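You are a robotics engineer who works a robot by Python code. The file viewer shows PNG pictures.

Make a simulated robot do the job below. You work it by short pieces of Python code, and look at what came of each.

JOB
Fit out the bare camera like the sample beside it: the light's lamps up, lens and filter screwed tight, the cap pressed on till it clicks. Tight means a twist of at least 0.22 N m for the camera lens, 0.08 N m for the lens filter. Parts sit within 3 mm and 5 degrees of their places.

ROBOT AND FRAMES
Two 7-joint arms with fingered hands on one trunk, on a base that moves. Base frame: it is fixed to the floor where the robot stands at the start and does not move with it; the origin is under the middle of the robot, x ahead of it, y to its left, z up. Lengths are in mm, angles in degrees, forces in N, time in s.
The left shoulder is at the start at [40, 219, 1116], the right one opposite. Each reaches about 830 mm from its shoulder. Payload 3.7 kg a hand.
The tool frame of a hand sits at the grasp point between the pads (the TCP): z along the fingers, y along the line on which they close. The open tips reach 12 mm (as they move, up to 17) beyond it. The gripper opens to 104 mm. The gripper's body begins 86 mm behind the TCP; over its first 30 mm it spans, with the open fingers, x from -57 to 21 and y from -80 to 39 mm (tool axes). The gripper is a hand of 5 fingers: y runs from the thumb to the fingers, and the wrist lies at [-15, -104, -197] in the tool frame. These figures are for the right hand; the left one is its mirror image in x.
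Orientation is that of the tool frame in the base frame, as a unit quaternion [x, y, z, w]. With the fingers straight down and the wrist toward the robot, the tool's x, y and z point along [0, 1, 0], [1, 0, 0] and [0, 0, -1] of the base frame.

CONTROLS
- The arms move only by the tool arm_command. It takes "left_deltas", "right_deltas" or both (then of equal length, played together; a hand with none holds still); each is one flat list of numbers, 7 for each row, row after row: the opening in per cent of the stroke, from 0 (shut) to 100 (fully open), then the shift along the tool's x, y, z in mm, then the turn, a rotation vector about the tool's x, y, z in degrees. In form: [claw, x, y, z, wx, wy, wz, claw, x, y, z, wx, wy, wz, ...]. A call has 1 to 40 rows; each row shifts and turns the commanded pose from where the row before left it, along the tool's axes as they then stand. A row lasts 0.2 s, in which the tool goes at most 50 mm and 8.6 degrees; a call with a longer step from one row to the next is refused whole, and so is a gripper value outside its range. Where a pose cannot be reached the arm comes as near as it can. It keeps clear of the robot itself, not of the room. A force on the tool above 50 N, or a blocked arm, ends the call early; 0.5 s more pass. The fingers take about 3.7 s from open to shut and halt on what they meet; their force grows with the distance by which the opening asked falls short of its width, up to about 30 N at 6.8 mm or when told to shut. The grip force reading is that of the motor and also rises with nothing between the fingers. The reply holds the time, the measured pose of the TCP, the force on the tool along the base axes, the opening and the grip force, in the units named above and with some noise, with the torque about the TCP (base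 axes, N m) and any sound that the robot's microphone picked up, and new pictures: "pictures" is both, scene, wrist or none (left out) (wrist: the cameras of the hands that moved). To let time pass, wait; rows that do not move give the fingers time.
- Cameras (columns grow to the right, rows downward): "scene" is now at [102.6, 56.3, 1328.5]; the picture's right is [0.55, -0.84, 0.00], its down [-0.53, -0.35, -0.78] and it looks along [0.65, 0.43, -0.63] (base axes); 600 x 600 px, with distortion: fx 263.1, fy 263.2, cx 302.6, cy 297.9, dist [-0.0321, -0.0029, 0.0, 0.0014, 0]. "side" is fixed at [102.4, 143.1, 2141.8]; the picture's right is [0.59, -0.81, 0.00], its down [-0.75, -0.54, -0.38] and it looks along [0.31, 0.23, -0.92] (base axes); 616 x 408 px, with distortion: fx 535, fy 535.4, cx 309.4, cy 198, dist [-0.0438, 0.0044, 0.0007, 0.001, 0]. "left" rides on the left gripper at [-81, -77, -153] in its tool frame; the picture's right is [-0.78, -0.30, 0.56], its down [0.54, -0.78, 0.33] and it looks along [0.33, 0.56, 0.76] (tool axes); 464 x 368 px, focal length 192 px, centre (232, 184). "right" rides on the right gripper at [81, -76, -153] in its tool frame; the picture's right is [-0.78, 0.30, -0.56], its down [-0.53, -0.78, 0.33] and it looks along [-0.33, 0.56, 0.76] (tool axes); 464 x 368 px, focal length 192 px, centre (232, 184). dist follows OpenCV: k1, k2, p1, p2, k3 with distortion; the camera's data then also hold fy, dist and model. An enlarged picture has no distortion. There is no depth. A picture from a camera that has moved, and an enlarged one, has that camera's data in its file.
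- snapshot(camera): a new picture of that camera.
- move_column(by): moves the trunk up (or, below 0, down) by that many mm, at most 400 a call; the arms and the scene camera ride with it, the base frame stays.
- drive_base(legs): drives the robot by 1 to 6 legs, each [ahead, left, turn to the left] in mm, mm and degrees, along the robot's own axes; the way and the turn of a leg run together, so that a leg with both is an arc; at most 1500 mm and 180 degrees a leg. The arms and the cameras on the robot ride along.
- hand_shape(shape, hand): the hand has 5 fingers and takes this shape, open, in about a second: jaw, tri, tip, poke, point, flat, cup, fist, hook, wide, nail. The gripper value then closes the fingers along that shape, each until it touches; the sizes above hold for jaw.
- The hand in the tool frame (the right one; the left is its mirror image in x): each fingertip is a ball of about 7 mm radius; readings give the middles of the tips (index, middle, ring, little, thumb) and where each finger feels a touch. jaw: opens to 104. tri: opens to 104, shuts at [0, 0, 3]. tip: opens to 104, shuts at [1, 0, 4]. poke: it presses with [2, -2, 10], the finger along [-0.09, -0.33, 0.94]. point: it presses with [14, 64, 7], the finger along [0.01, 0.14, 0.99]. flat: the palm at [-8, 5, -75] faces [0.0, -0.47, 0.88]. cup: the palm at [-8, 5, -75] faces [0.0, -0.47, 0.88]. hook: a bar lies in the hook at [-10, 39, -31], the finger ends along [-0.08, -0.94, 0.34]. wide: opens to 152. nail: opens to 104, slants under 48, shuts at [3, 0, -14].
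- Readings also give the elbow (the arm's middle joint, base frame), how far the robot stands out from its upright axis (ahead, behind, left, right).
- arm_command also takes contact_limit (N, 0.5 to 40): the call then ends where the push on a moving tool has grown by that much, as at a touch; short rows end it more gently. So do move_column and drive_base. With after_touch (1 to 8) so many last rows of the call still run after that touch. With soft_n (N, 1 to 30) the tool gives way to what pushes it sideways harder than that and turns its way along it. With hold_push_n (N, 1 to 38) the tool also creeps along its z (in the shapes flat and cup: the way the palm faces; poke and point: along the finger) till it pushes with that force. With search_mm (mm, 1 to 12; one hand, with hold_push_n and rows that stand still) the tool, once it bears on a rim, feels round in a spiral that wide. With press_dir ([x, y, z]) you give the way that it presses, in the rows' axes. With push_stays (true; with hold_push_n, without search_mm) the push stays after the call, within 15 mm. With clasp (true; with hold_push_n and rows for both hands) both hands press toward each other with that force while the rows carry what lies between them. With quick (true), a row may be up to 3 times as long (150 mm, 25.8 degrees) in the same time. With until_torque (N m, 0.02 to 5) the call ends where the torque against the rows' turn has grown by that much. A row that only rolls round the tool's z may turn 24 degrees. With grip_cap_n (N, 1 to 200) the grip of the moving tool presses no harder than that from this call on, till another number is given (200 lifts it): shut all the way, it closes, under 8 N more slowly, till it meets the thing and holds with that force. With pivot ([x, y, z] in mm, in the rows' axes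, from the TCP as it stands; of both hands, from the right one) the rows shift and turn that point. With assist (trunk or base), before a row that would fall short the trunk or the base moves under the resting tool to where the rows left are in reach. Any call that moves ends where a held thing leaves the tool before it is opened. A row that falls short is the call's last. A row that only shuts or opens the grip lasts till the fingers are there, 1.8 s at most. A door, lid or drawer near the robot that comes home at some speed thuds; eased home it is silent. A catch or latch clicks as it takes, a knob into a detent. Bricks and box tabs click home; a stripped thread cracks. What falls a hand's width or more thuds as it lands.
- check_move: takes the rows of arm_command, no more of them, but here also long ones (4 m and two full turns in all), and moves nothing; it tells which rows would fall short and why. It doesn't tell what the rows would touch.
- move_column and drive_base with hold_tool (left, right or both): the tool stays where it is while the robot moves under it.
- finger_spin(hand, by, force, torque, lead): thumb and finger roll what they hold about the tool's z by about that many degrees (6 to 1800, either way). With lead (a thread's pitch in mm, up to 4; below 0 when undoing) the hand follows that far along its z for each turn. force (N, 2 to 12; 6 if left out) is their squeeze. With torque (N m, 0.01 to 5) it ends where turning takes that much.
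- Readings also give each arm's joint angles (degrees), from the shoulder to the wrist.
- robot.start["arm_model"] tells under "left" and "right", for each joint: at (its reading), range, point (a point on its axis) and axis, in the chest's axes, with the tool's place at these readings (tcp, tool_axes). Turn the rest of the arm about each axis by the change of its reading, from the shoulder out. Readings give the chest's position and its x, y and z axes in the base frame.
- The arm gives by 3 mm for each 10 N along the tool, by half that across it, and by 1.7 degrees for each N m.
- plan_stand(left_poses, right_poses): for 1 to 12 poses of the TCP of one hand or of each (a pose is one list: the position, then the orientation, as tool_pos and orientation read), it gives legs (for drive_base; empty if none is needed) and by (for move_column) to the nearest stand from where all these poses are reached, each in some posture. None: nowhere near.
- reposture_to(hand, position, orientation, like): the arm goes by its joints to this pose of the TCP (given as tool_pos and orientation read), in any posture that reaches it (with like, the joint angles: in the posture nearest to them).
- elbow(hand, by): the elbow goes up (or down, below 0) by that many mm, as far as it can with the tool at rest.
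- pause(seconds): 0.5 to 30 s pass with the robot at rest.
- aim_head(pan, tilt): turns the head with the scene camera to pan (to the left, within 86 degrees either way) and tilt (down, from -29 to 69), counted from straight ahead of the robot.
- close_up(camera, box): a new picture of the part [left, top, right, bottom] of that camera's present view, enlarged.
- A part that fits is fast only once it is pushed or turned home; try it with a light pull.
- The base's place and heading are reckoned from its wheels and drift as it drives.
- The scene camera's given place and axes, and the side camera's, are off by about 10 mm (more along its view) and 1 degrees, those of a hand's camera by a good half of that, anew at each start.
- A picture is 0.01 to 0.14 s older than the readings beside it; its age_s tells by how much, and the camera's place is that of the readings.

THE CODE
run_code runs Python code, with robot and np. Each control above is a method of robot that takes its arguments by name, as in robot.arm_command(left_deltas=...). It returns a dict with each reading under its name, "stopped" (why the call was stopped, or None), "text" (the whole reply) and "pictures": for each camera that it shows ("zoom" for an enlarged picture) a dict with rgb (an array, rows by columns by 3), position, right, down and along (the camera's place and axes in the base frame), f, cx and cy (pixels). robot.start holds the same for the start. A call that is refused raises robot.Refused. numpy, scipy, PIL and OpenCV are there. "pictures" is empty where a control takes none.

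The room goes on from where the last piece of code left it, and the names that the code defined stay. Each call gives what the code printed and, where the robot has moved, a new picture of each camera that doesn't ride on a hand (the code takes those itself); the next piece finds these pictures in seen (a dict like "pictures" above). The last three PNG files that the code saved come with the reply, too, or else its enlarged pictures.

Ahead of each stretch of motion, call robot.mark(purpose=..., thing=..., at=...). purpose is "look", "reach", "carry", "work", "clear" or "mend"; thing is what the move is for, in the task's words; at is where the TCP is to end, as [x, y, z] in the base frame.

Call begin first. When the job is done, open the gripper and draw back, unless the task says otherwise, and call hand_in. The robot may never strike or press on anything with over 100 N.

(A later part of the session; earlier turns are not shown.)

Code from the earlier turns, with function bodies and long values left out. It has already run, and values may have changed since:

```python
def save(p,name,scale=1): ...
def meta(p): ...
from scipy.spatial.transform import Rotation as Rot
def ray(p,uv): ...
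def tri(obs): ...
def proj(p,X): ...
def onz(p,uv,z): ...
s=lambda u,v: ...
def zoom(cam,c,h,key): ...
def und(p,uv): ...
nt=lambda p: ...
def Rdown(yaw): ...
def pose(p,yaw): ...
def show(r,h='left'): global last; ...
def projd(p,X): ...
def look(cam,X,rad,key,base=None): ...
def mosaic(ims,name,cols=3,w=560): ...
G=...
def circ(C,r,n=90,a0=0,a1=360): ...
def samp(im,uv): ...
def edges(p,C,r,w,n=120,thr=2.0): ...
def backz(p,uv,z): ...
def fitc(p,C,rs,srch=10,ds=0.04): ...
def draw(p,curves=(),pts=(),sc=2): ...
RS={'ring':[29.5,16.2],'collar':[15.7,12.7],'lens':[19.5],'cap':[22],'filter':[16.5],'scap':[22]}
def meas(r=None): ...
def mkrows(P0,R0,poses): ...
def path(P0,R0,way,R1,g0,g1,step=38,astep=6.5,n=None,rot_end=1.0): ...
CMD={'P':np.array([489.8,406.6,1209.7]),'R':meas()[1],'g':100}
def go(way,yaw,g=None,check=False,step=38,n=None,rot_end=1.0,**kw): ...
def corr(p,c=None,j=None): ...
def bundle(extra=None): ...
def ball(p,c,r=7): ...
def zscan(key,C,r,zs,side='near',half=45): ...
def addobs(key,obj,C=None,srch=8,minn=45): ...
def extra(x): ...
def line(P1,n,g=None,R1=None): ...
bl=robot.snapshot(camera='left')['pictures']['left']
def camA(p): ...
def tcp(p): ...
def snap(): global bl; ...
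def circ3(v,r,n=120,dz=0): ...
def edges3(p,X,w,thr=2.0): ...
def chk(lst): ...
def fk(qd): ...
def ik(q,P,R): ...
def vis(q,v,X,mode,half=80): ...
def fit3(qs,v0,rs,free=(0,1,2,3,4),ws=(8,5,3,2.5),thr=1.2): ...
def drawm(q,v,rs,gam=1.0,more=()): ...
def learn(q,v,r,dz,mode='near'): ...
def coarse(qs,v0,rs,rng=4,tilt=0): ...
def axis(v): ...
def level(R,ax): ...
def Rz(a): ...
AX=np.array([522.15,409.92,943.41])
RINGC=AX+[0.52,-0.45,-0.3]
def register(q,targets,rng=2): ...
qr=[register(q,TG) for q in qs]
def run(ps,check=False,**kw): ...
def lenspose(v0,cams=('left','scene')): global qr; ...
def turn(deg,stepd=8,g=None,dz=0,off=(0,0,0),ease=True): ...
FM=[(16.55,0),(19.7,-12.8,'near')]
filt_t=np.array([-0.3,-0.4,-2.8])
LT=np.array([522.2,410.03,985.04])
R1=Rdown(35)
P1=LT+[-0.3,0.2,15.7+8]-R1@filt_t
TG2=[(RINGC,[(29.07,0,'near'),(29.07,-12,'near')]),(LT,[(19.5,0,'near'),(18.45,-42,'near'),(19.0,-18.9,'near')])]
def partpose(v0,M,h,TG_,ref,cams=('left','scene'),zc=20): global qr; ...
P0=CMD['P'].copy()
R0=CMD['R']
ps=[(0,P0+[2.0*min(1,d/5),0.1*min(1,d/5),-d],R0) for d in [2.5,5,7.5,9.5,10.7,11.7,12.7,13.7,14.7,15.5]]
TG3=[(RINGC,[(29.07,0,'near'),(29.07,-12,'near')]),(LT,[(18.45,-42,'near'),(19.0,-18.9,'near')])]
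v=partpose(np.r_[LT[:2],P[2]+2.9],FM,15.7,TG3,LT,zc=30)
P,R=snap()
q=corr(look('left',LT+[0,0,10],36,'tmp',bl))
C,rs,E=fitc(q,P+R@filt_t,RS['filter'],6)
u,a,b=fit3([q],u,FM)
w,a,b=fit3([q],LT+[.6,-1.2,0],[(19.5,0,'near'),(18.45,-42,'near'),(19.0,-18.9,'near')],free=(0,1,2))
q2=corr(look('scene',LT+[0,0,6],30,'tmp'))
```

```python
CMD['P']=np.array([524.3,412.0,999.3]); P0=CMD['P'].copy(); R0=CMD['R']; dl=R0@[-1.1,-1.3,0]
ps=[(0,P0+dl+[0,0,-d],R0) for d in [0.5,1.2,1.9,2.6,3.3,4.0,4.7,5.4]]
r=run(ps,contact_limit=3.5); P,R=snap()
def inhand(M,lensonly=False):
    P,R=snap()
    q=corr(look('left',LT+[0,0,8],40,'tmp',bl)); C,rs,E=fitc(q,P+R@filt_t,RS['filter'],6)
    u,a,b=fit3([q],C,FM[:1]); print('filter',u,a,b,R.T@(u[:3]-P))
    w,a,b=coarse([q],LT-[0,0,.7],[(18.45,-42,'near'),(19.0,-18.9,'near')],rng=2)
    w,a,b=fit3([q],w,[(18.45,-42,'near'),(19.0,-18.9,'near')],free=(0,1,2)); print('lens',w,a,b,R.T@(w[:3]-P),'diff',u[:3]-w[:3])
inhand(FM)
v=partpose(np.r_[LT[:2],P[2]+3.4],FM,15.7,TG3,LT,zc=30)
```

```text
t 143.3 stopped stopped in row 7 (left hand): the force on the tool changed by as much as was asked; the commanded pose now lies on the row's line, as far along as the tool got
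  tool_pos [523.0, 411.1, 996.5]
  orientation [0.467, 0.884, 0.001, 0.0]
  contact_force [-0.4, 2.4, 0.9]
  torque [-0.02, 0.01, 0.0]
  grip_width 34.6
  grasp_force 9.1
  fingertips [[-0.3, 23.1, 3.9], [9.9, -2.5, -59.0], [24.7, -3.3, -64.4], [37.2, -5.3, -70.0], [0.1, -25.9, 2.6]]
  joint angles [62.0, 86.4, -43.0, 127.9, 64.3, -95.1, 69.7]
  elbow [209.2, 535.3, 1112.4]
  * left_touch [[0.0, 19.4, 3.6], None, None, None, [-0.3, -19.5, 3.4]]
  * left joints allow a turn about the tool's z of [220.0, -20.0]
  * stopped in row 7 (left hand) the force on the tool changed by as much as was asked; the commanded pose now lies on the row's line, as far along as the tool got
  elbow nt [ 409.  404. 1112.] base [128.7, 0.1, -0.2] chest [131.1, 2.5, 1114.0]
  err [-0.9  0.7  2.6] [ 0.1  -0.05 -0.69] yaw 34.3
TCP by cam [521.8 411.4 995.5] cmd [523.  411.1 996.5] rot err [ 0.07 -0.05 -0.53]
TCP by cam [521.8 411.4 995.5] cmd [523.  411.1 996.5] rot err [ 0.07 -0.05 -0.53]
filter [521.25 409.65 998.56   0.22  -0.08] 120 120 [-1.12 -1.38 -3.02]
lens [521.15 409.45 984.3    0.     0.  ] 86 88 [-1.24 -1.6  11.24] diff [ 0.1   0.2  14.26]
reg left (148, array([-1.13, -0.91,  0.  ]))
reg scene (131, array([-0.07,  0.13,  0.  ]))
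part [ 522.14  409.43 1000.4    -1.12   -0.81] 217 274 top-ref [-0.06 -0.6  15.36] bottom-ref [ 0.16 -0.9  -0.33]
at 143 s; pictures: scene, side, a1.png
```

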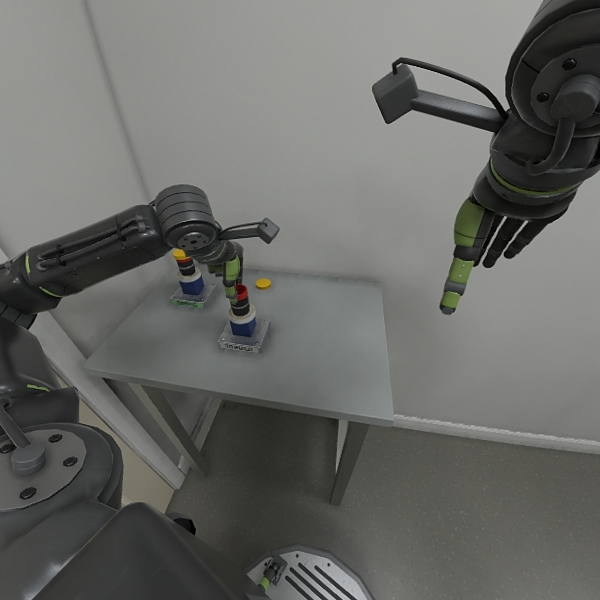

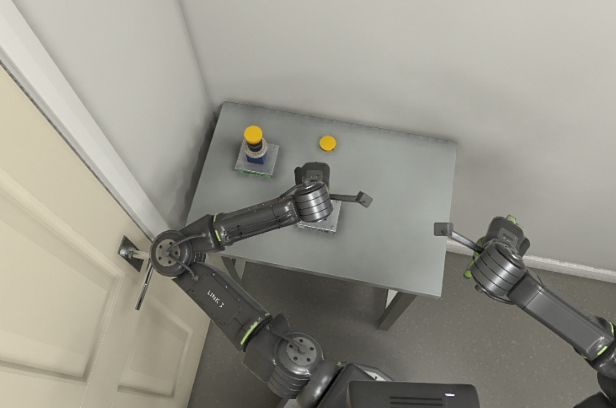

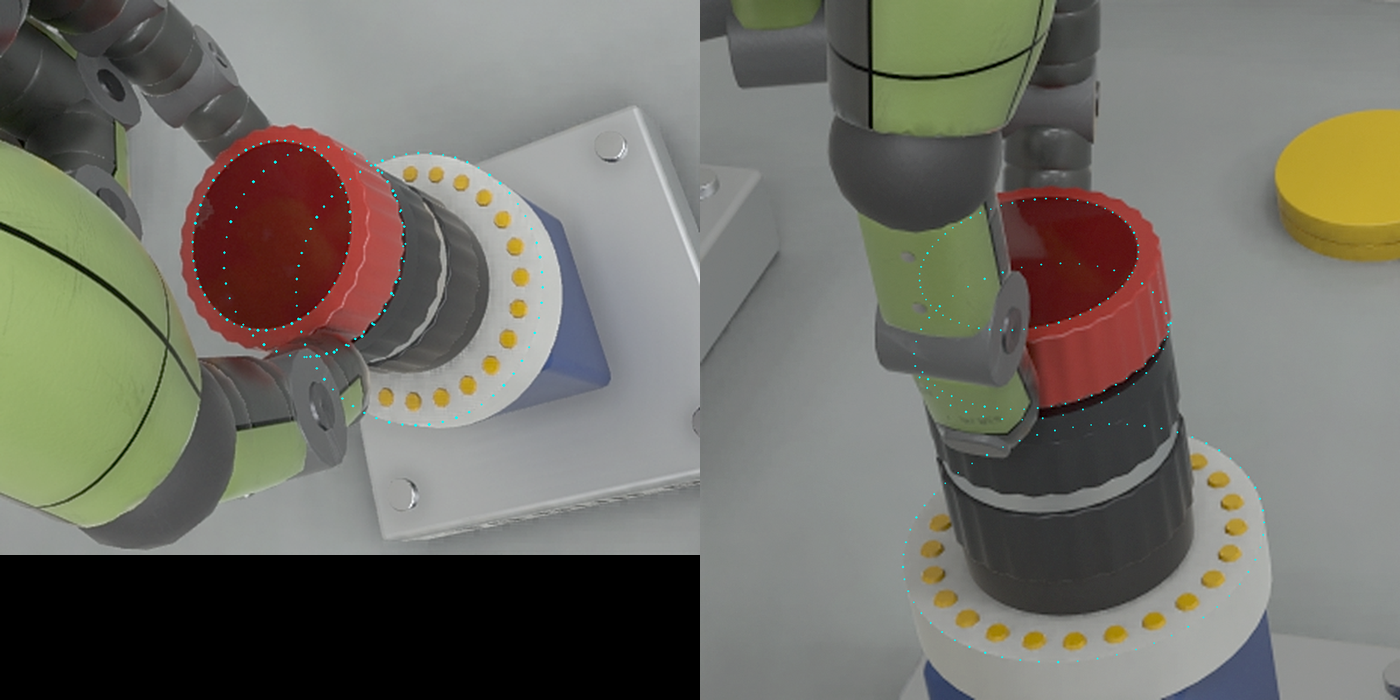

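```python
CMD['P']=np.array([522.4,411.2,996.0])
robot.mark(purpose='work',thing='lens filter',at=[522,410,994])
r=run(turn(55,8,off=(0,-0.8,0)),hold_push_n=3,until_torque=0.1)
inhand(FM)
def filtz():
    qs=[corr(look(c,LT+[0,0,0],45,'H'+c)) for c in ['scene','side']]
    qs=[register(q,TG3,rng=0) for q in qs]
    u,a,b=fit3(qs,LT+[0,0,13.7],FM[:1],ws=(12,8,5,3,2.5)); u2,_,_=fit3(qs[:1],np.r_[LT[:2],u[2]],FM[:1],free=(2,)); print('filter',u,a,b,u[:3]-LT,u2[2]-LT[2])
    mosaic([drawm(q,u,FM[:1],.7) for q in qs]+[look('left',LT,45,'tmp')],'a1.png',w=620); return u
u=filtz()
```

```text
t 145.3 stopped None
  tool_pos [524.3, 410.7, 995.9]
  orientation [0.82, 0.572, 0.001, 0.003]
  contact_force [1.0, 2.6, 2.1]
  torque [0.01, -0.03, 0.05]
  grip_width 34.5
  grasp_force 10.4
  fingertips [[0.2, 23.8, 3.6], [9.9, -2.5, -59.0], [26.7, -5.0, -64.7], [37.2, -5.3, -70.0], [1.1, -25.0, 3.4]]
  joint angles [59.9, 98.0, -47.1, 115.1, 99.7, -62.7, -1.0]
  elbow [150.9, 535.8, 1141.6]
  * left_touch [[0.0, 19.1, 3.9], None, None, None, [-0.3, -20.9, 3.3]]
  * left joints allow a turn about the tool's z of [170.0, -80.0]
  elbow nt [ 356.  428. 1142.] base [128.8, 0.1, -0.2] chest [131.2, 4.2, 1113.5]
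  err [ 1.2 -0.2 -0.1] [-0.22 -0.29 -0.2 ] yaw -20.2
TCP by cam [524.4 410.  995.2] cmd [523.1 410.9 995.9] rot err [-0.13 -0.32 -0.41]
filter [523.21 409.69 998.47  -0.06  -0.32] 120 120 [-0.7  -0.98 -3.24]
lens [522.82 409.43 983.98   0.     0.  ] 88 90 [-1.08 -1.35 11.25] diff [ 0.4   0.25 14.49]
reg scene (55, array([-0.03, -0.01,  0.  ]))
reg side (77, array([ 0.04, -0.05,  0.  ]))
filter [ 522.05  409.94 1000.54    0.07   -0.16] 205 221 [-0.15 -0.09 15.5 ] 15.396303485425392
at 145 s; pictures: scene, side, a1.png
```

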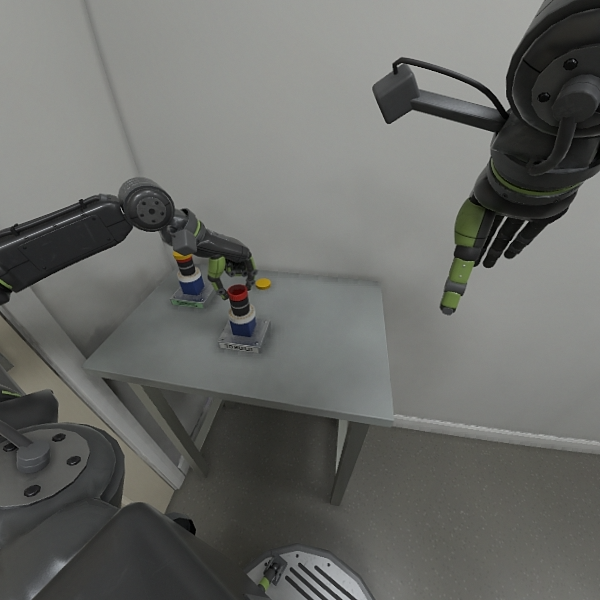

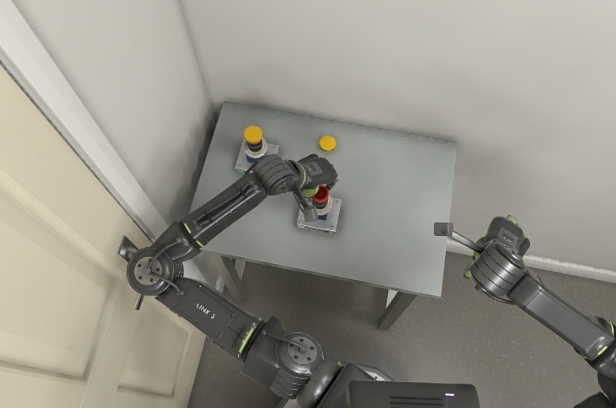

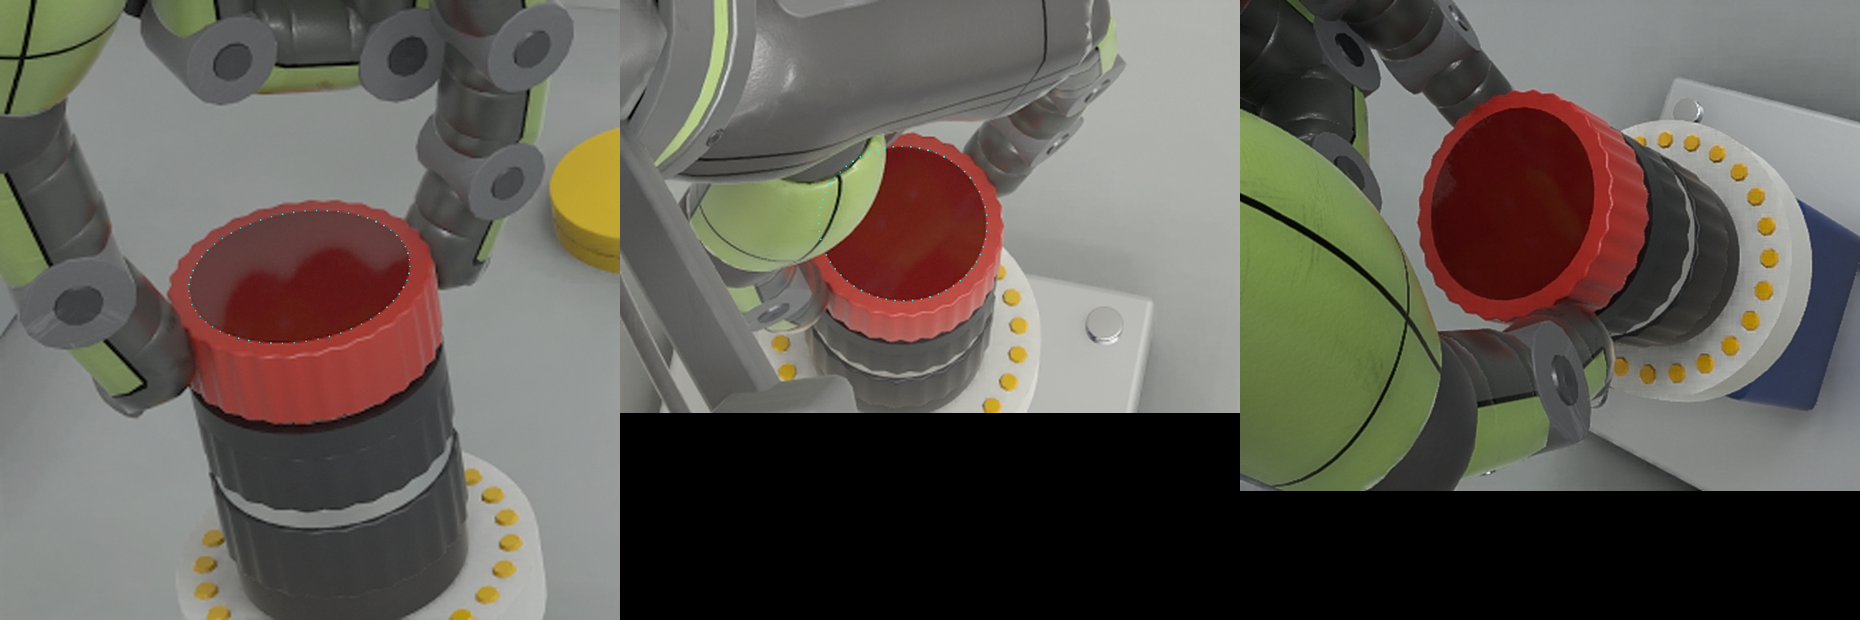

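```python
r=robot.finger_spin(hand='left',by=1500,force=6,torque=0.12,lead=0.6); show(r)
print([l for l in r['text'].split('\n') if not l.startswith(('left_','right_'))][7:])
P,R=snap(); u=filtz()
```

```text
t 187.1 stopped the twist at the wrist rose to the torque asked for
  tool_pos [523.7, 410.2, 994.3]
  orientation [0.821, 0.571, 0.0, 0.001]
  contact_force [0.5, -0.3, 0.4]
  torque [-0.05, -0.02, 0.01]
  grip_width 31.3
  grasp_force 0.1
  fingertips [[-10.1, 26.0, 4.7], [9.7, -2.7, -50.8], [24.5, -5.3, -58.7], [37.4, -7.1, -64.9], [11.1, -27.3, 4.1]]
  joint angles [59.8, 98.0, -47.3, 115.1, 99.7, -62.7, -0.9]
  elbow [150.6, 535.3, 1140.7]
  * fingers rolled 787.0
  * strokes 21
  elbow nt [ 355.  428. 1141.] base [128.7, 0.1, -0.2] chest [131.1, 3.8, 1113.5]
['fingers rolled: 787.0', 'strokes: 21', 'stopped: the twist at the wrist rose to the torque asked for']
TCP by cam [522.5 409.6 994.1] cmd [523.1 410.9 995.9] rot err [-0.14 -0.02 -0.37]
reg scene (46, array([0.  , 0.07, 0.  ]))
reg side (78, array([ 0.03, -0.05,  0.  ]))
filter [521.81 410.03 999.26   3.51  -0.92] 130 184 [-0.39  0.   14.22] 13.239978830642144
at 187 s; pictures: scene, side, a1.png
```

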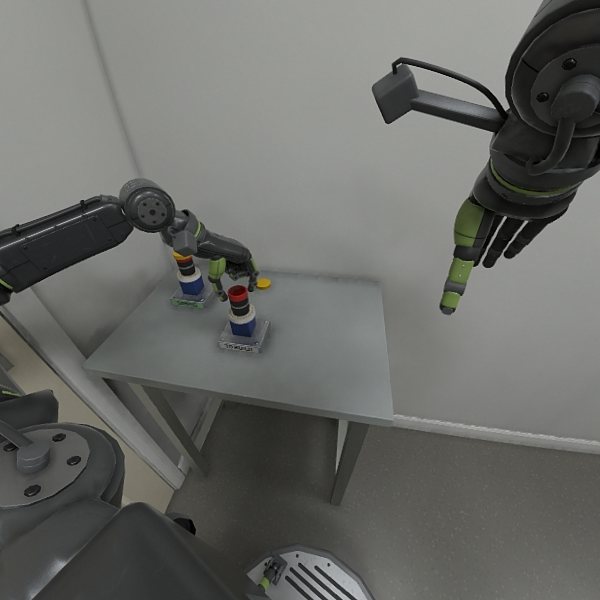

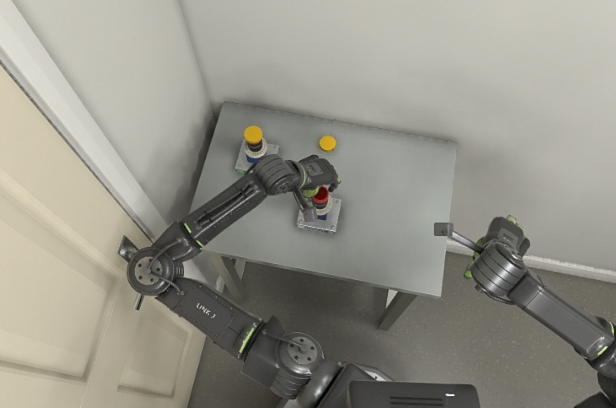

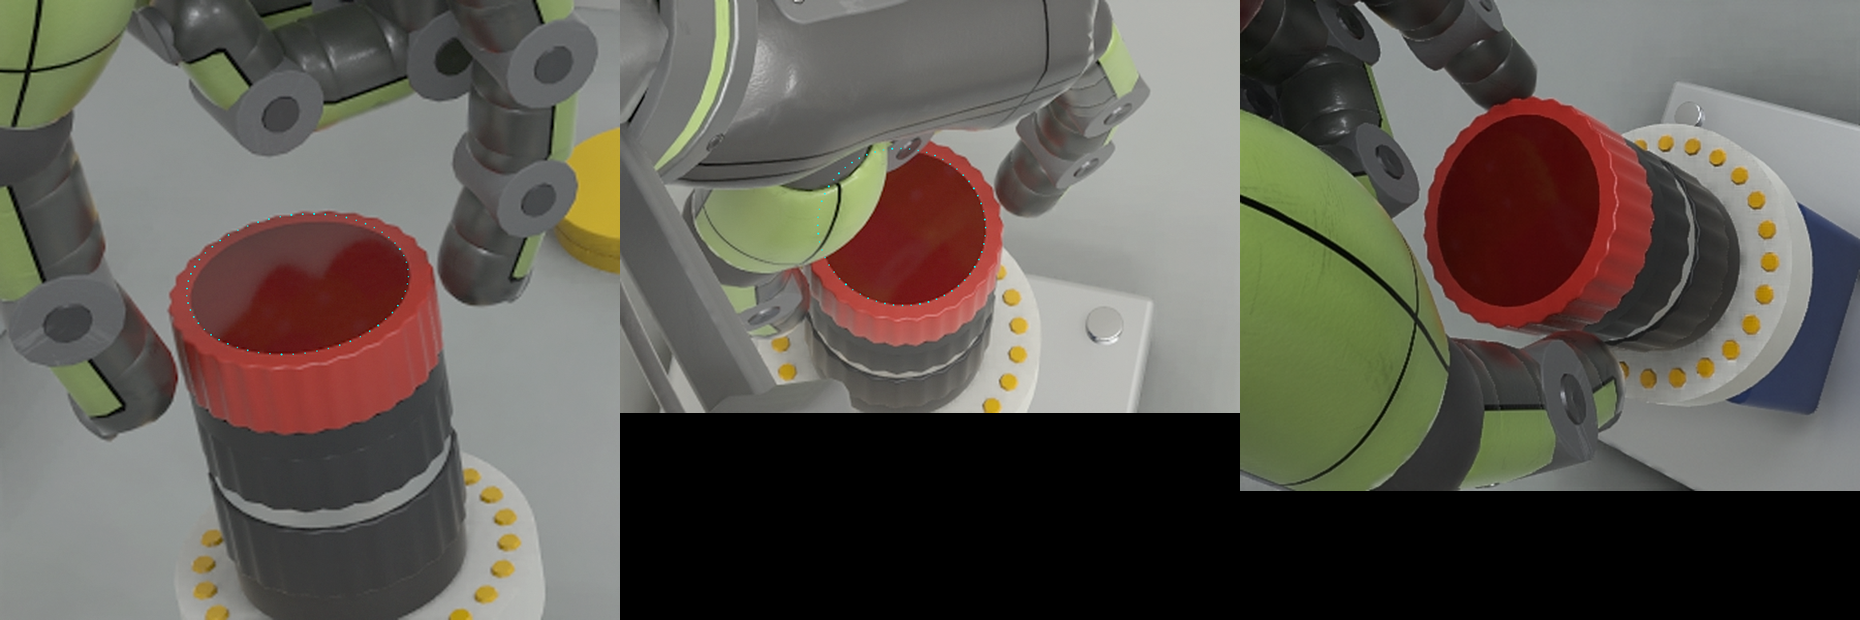

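```python
q=corr(look('left',LT+[0,0,8],40,'tmp',bl)); C,rs,E=fitc(q,P+R@filt_t,RS['filter'],6); u,a,b=fit3([q],C,FM[:1]); d=R.T@(u[:3]-P); print(u,a,b,d)
CMD['P']=np.array([523.2,410.2,994.3]); P1=CMD['P']+CMD['R']@[d[0]+0.3,d[1]+1.1,0]+[0,0,2.0]
r=run([(49,P1,CMD['R']),(49,P1,CMD['R']),(0,P1,CMD['R'])],grip_cap_n=9)
r=run(turn(18,1.5,ease=False),until_torque=0.125)
print([l for l in r['text'].split('\n') if not l.startswith(('left_','right_'))][7:])
P,R=snap()
qs=[register(corr(look(c,LT,45,'H'+c)),TG3,rng=0) for c in ['scene','side']]
u,a,b=fit3(qs,LT+[0,0,13.2],FM[:1],ws=(4,3,2.5)); print(u,a,b,u[:3]-LT)
mosaic([drawm(q,u,FM[:1],.7) for q in qs]+[look('left',LT,45,'tmp')],'a1.png',w=620)
```

```text
[522.01 410.15 997.21   0.04  -0.19] 120 120 [ 0.4  -0.62 -3.08]
t 189.1 stopped None
  tool_pos [524.0, 410.0, 995.3]
  orientation [0.821, 0.571, 0.0, 0.001]
  contact_force [1.1, 0.7, -0.4]
  torque [0.0, 0.0, 0.04]
  grip_width 33.8
  grasp_force 9.2
  fingertips [[-0.3, 24.7, 4.4], [8.3, -3.5, -51.5], [24.2, -6.8, -59.7], [36.3, -7.4, -66.4], [0.4, -24.8, 2.5]]
  joint angles [59.9, 97.9, -47.1, 114.9, 99.8, -63.0, -1.0]
  elbow [150.6, 535.3, 1140.7]
  * left_mean force [0.56, 0.09, 0.18]
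  * left_touch [[-1.1, 19.2, 3.2], None, None, None, [0.4, -20.5, 2.7]]
  * right_mean force [0.06, -0.09, -0.05]
  * left joints allow a turn about the tool's z of [170.0, -80.0]
  elbow nt [ 355.  428. 1141.] base [128.8, 0.1, -0.2] chest [131.4, 3.9, 1113.5]
  err [ 0.1 -0.7 -1. ] [-0.09 -0.07 -0.36] yaw -20.4
t 191.1 stopped stopped in row 5 (left hand): the torque grew by the amount asked; the commanded pose is now the measured one
  tool_pos [524.4, 410.4, 995.1]
  orientation [0.85, 0.528, -0.001, 0.003]
  contact_force [0.6, 2.5, -0.2]
  torque [0.0, -0.04, 0.14]
  grip_width 32.9
  grasp_force 9.7
  fingertips [[-0.3, 24.7, 4.4], [8.1, -3.1, -57.9], [25.8, -3.7, -66.0], [36.9, -4.4, -70.8], [-0.7, -26.4, 3.5]]
  joint angles [60.1, 96.9, -47.2, 112.4, 104.1, -64.0, -9.5]
  elbow [153.3, 537.6, 1136.6]
  * left_touch [[-1.3, 18.9, 4.5], None, None, None, [-2.0, -21.0, 3.2]]
  * left joints allow a turn about the tool's z of [160.0, -80.0]
  * stopped in row 5 (left hand) the torque grew by the amount asked; the commanded pose is now the measured one
  elbow nt [ 359.  429. 1137.] base [128.7, 0.1, -0.2] chest [131.4, 4.4, 1113.5]
  err [ 0.5 -0.3 -1.2] [-0.36 -0.05 11.7 ] yaw -26.3
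['head pan, tilt: [33.3, 38.9]', 'stopped in row 5 (left hand): the torque grew by the amount asked; the commanded pose is now the measured one']
TCP by cam [523.7 410.1 995.7] cmd [524.4 410.4 995.1] rot err [ 0.13  0.04 -0.04]
reg scene (48, array([-0.08, -0.01,  0.  ]))
reg side (80, array([-0.03, -0.04,  0.  ]))
[522.09 409.97 998.4    0.11  -0.11] 219 228 [-0.11 -0.06 13.36]
at 191 s; pictures: scene, side, a1.png
```

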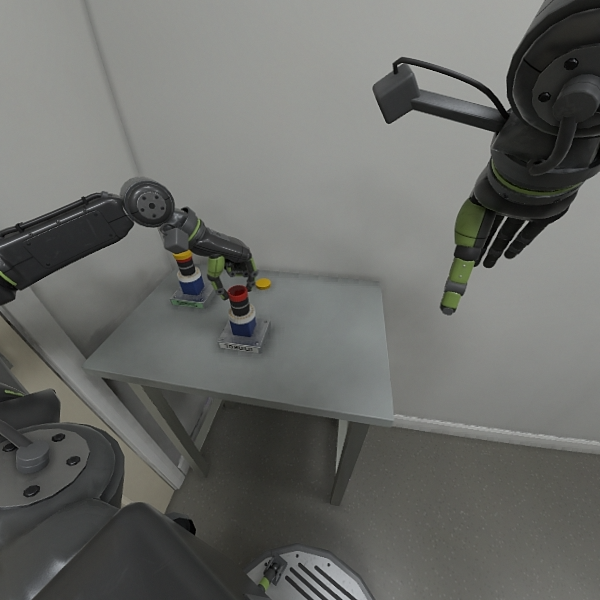

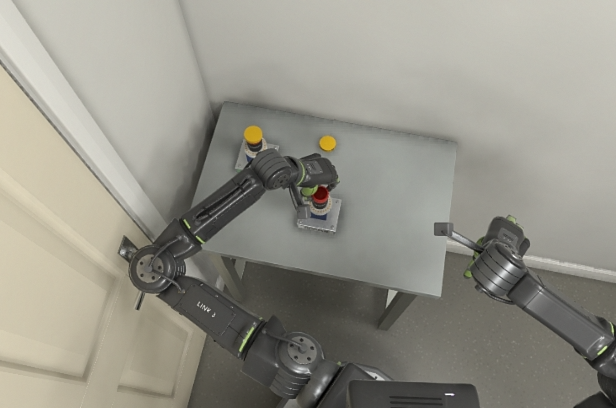

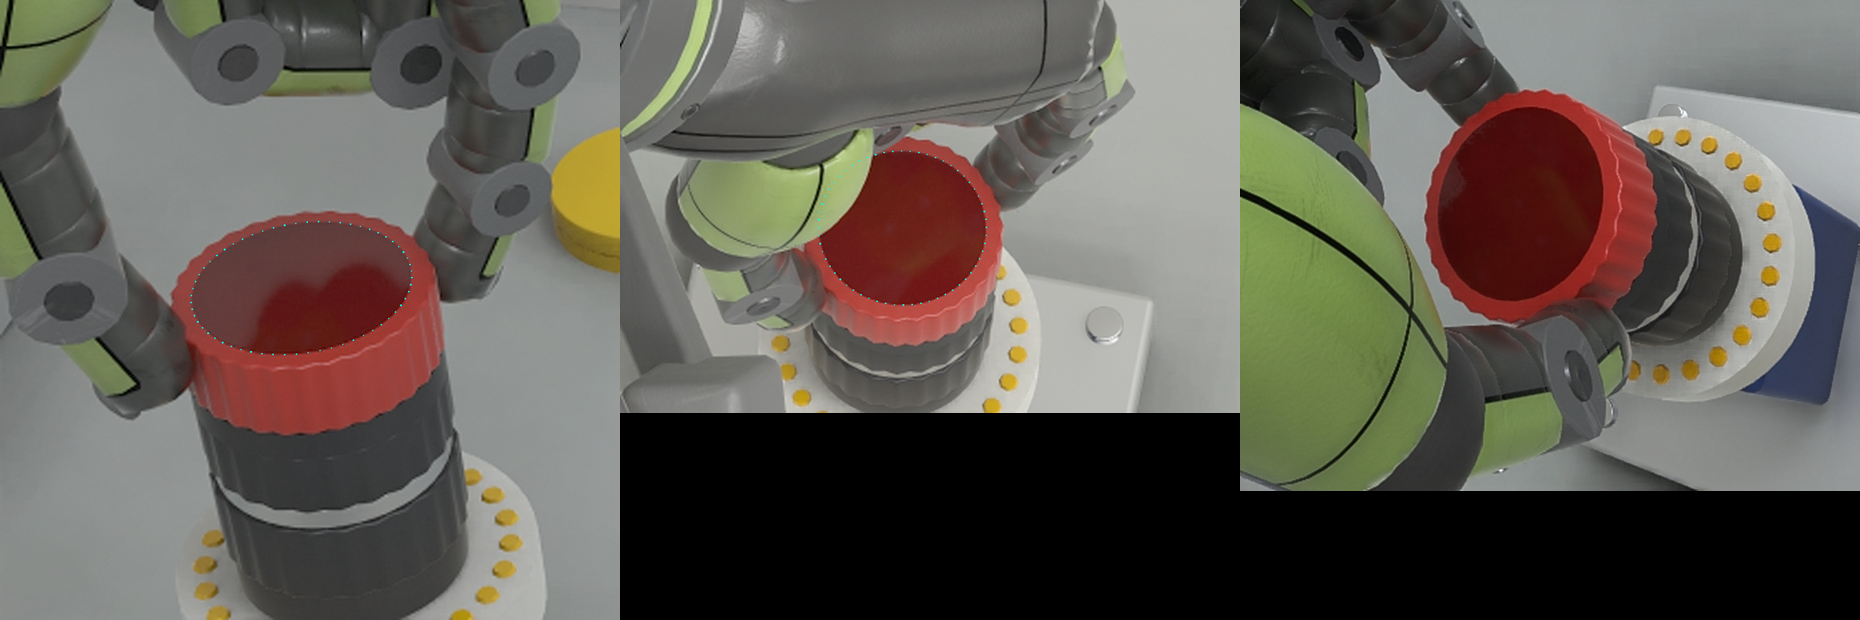

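```python
robot.mark(purpose='clear',thing='lens filter',at=[524,410,1015])
CMD['P']=np.array([524.0,410.3,995.4]); P0=CMD['P'].copy(); R0=CMD['R']
r=run([(54,P0,R0)])
robot.mark(purpose='reach',thing='lens cap',at=[702,509,872])
ps=[(58,P0+[0,0,6],R0),(62,P0+[0,0,16],R0)]
ps+=path(ps[-1][1],R0,[P0+[5,3,45],[620,460,1040],[665,490,975]],Rdown(12),62,90)
r=run(ps)
r=robot.hand_shape(shape='tri',hand='left'); CMD['g']=100
RT=Rot.from_euler('x',-1.2,degrees=True).as_matrix()
r=go([[701,509,935],[701.8,509.1,892]],Rdown(27)@RT,58,n=7); P,R=snap()
q=corr(look('left',G['cap'],48,'C1',bl)); C,rs,E=fitc(q,G['cap'],RS['cap'],8); print(C,rs,[len(e) for e in E],R.T@(C-P))
u,a,b=fit3([q],C,[(21.97,0)],free=(0,1,2),ws=(4,3,2.5)); print(u,a,b,R.T@(u[:3]-P))
print(learn(q,u,22.2,-9.6))
mosaic([draw(q,pts=E),look('scene',G['cap']+[0,0,30],70,'tmp'),look('side',G['cap']+[0,0,40],90,'tmp')],'a1.png',w=620)
```

```text
t 192.4 stopped None
  tool_pos [524.3, 410.3, 994.8]
  orientation [0.85, 0.527, -0.002, 0.003]
  contact_force [0.1, -0.4, 0.4]
  torque [-0.03, -0.02, 0.01]
  grip_width 57.7
  grasp_force 0.0
  fingertips [[0.4, 35.2, 4.5], [8.8, -3.4, -47.9], [25.4, -6.0, -57.3], [37.0, -7.4, -64.4], [-0.2, -36.4, 2.6]]
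  joint angles [60.1, 96.8, -47.3, 112.2, 104.4, -64.0, -10.0]
  elbow [153.3, 537.6, 1136.6]
  * left_mean force [0.05, 0.8, -0.59]
  * right_mean force [0.15, 0.0, -0.02]
  * left joints allow a turn about the tool's z of [160.0, -80.0]
  elbow nt [ 359.  429. 1137.] base [128.7, 0.1, -0.2] chest [131.1, 3.7, 1113.5]
  err [ 0.3  0.  -0.6] [-0.06  0.1  -0.1 ] yaw -26.4
t 194.9 stopped None
  tool_pos [665.0, 491.2, 976.1]
  orientation [0.631, 0.776, 0.001, -0.001]
  contact_force [0.1, -0.1, -0.8]
  torque [0.02, -0.02, -0.03]
  grip_width 94.6
  grasp_force 0.1
  fingertips [[0.2, 54.4, 3.8], [8.8, -3.4, -47.9], [25.1, -6.4, -54.7], [36.8, -9.4, -62.4], [-0.3, -54.4, 2.6]]
  joint angles [64.2, 70.3, -43.9, 86.3, 65.7, -76.2, 21.5]
  elbow [284.0, 514.0, 1073.9]
  * left joints allow a turn about the tool's z of [80.0, -130.0]
  elbow nt [ 469.  354. 1074.] base [128.7, 0.1, -0.2] chest [131.8, 2.7, 1113.8]
  err [0.  1.2 1.1] [ 0.16  0.02 -0.23] yaw 11.8
t 197.7 stopped None
  tool_pos [700.1, 510.9, 892.8]
  orientation [0.524, 0.852, 0.011, 0.006]
  contact_force [1.5, 0.0, -0.1]
  torque [0.04, 0.0, 0.02]
  grip_width 60.7
  grasp_force 0.0
  fingertips [[-9.6, 36.6, 4.1], [9.1, 37.5, 4.5], [24.0, -7.0, -54.7], [36.5, -9.0, -62.6], [-0.1, -37.9, 3.2]]
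  joint angles [58.9, 64.3, -49.2, 79.3, 51.6, -68.2, 38.6]
  elbow [303.6, 500.1, 1047.3]
  * left joints allow a turn about the tool's z of [80.0, -100.0]
  elbow nt [ 481.  333. 1047.] base [128.7, 0.1, -0.2] chest [131.8, 2.7, 1113.6]
  err [-1.7  1.8  0.8] [ 0.17 -0.17 -0.18] yaw 26.8
TCP by cam [702.2 511.  891.8] cmd [701.8 509.1 892. ] rot err [ 0.05 -0.13 -0.11]
[702.04 508.49 870.21] [21.97] [120] [-2.2  -1.77 21.57]
[702.04 508.48 870.25   0.     0.  ] 120 120 [-2.21 -1.77 21.53]
(array([22. , -9.6]), 46)
at 198 s; pictures: scene, side, a1.png
```

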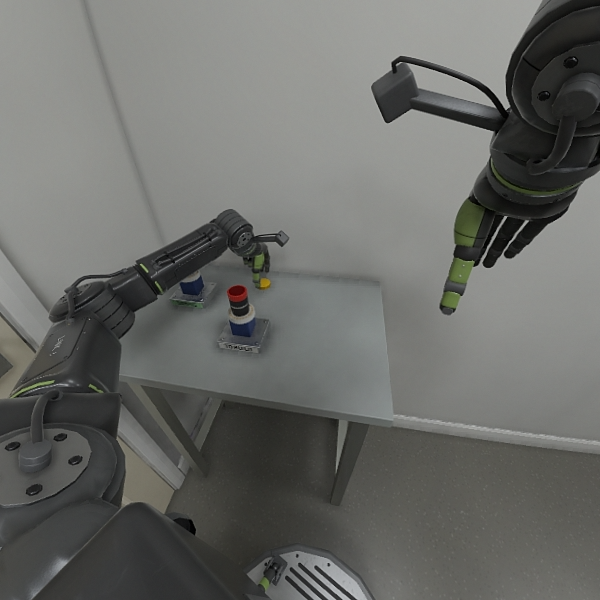

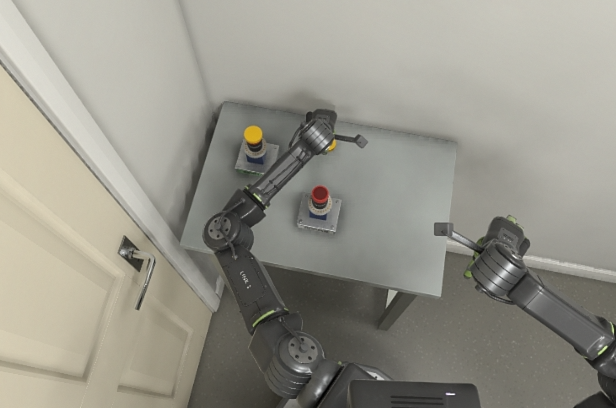

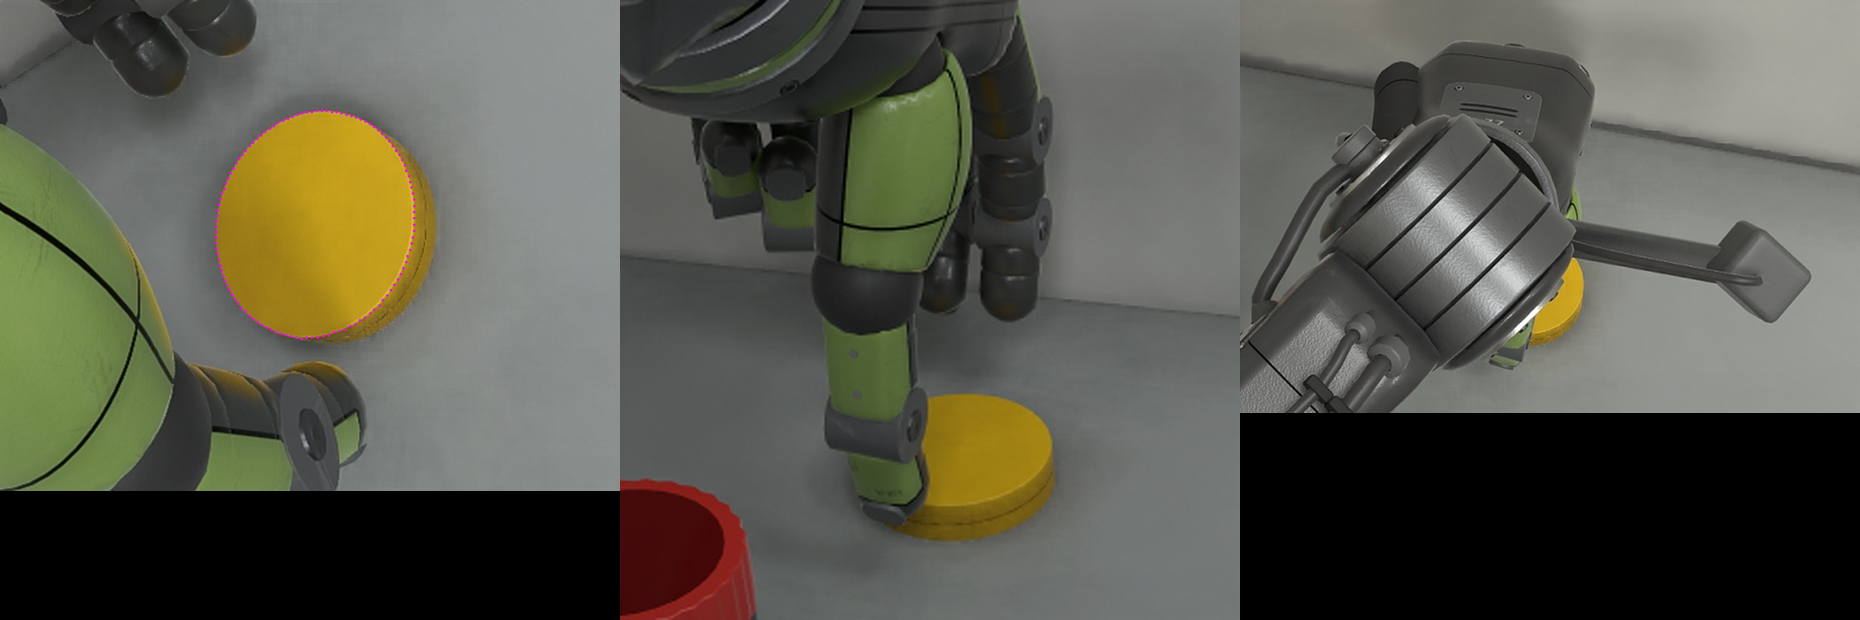

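```python
P0=CMD['P'].copy(); R0=CMD['R']
ps=[(53,P0+R0@[-2.0*min(1,d/9),-1.8*min(1,d/9),d],R0) for d in [4.5,9,13,16,17.8,18.8,19.6,20.4,21.2,22,22.8]]
r=run(ps,contact_limit=2.5); P,R=snap()
q=corr(look('left',G['cap'],45,'C2',bl)); C,rs,E=fitc(q,G['cap'],RS['cap'],8)
u,a,b=fit3([q],C,[(21.97,0)],free=(0,1,2),ws=(4,3,2.5)); print(u,a,b,R.T@(u[:3]-P))
mosaic([draw(q,pts=E),look('scene',G['cap'],50,'tmp')],'a1.png',w=700)
```

```text
t 200.4 stopped stopped in row 11 (left hand): the force on the tool changed by as much as was asked; the commanded pose now lies on the row's line, as far along as the tool got
  tool_pos [701.3, 509.1, 872.7]
  orientation [0.524, 0.852, 0.01, 0.006]
  contact_force [0.7, -0.2, 1.4]
  torque [-0.06, 0.03, 0.02]
  grip_width 55.1
  grasp_force 0.1
  fingertips [[-9.1, 34.2, 4.1], [8.4, 34.4, 3.8], [25.1, -7.2, -55.0], [36.5, -9.0, -62.6], [-0.6, -35.7, 3.5]]
  joint angles [56.7, 63.8, -49.6, 79.0, 50.5, -66.0, 39.8]
  elbow [305.1, 494.4, 1041.0]
  * left_touch [None, None, None, None, [-4.8, -40.2, 12.3]]
  * left joints allow a turn about the tool's z of [80.0, -100.0]
  * stopped in row 11 (left hand) the force on the tool changed by as much as was asked; the commanded pose now lies on the row's line, as far along as the tool got
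  elbow nt [ 480.  328. 1041.] base [128.7, 0.1, -0.2] chest [131.7, 2.4, 1113.6]
  err [-0.2  2.4  3.5] [ 0.07 -0.11 -0.18] yaw 26.8
TCP by cam [702.8 506.6 871.8] cmd [701.3 509.1 872.7] rot err [ 0.09 -0.06 -0.16]
[702.08 507.41 869.92   0.     0.  ] 120 120 [ 1.06 -0.31  1.9 ]
at 200 s; pictures: scene, side, a1.png
```

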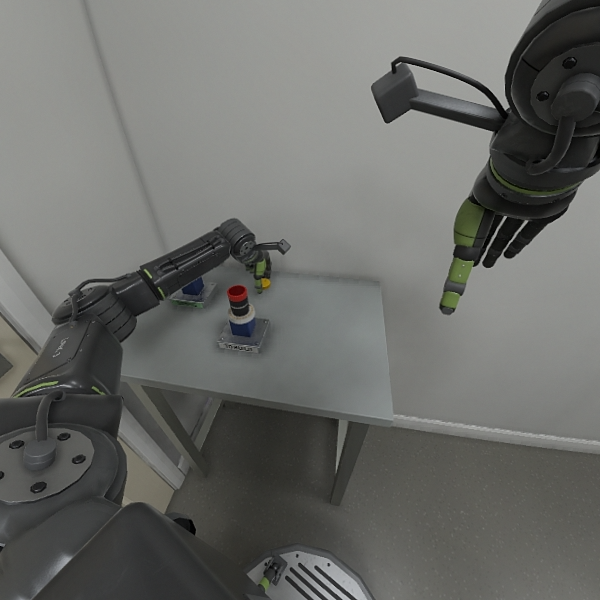

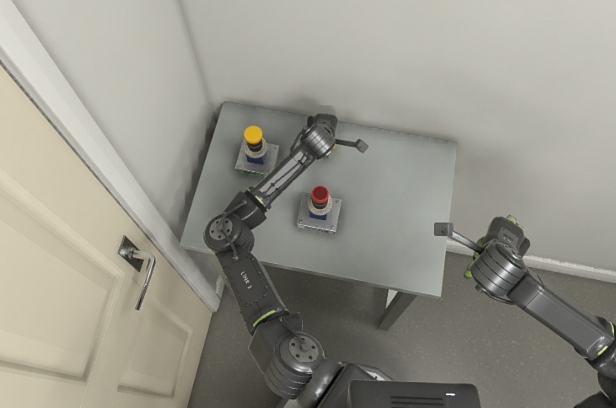

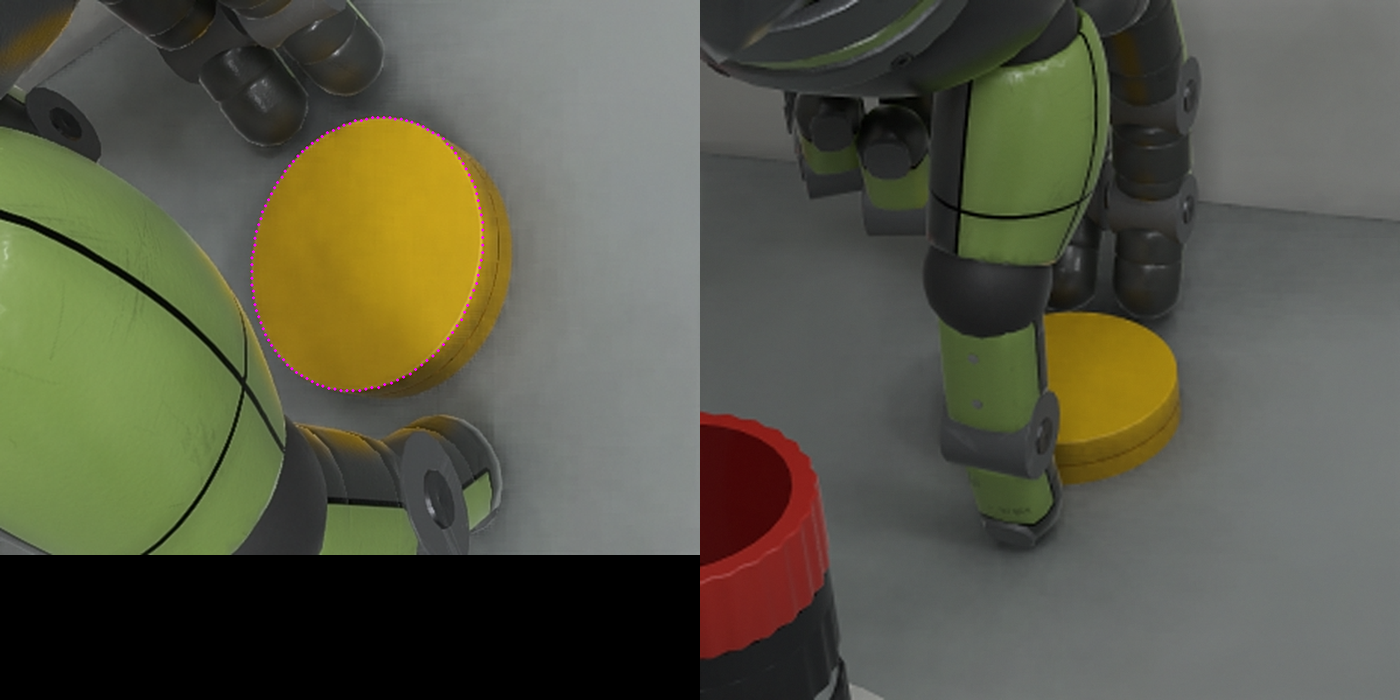

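```python
CMD['P']=np.array([702.0,507.8,872.2])
r=run([(0,CMD['P'],CMD['R'])],grip_cap_n=12); P,R=snap()
CM=[(21.97,0),(22.0,-9.6,'near')]
q=corr(look('left',G['cap'],45,'C3',bl)); C,rs,E=fitc(q,G['cap'],RS['cap'],8)
u,a,b=fit3([q],C,CM,ws=(6,4,3,2.5)); print(u,a,b,R.T@(u[:3]-P)); cap_t=R.T@(u[:3]-P); vc=u.copy()
mosaic([drawm(q,u,CM),look('scene',G['cap'],50,'tmp')],'a1.png',w=700)
```

```text
t 202.1 stopped None
  tool_pos [701.1, 508.6, 872.7]
  orientation [0.524, 0.852, 0.008, 0.005]
  contact_force [-0.2, 0.7, 1.9]
  torque [-0.04, 0.02, -0.02]
  grip_width 36.1
  grasp_force 12.2
  fingertips [[-9.3, 23.7, 4.0], [8.9, 24.0, 4.1], [25.1, -6.7, -60.9], [35.5, -8.3, -66.9], [0.0, -29.3, 2.7]]
  joint angles [56.8, 63.7, -49.6, 79.0, 50.6, -66.2, 39.8]
  elbow [306.7, 496.6, 1040.3]
  * left_mean force [-0.33, 0.05, 1.32]
  * left_touch [[-6.3, 19.2, 4.0], [7.1, 18.3, 4.2], None, None, [-1.0, -24.1, 3.2]]
  * right_mean force [-0.09, 0.03, 0.05]
  * left joints allow a turn about the tool's z of [80.0, -100.0]
  elbow nt [ 482.  329. 1040.] base [128.7, 0.1, -0.2] chest [131.7, 2.5, 1113.6]
  err [-0.9  0.8  0.5] [-0.06  0.1  -0.19] yaw 26.8
TCP by cam [701.6 506.3 871.6] cmd [702.  507.8 872.2] rot err [ 0.05 -0.02 -0.18]
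[699.23 505.65 869.84  -0.23  -0.21] 122 134 [ 0.52 -2.46  1.67]
at 202 s; pictures: scene, side, a1.png
```

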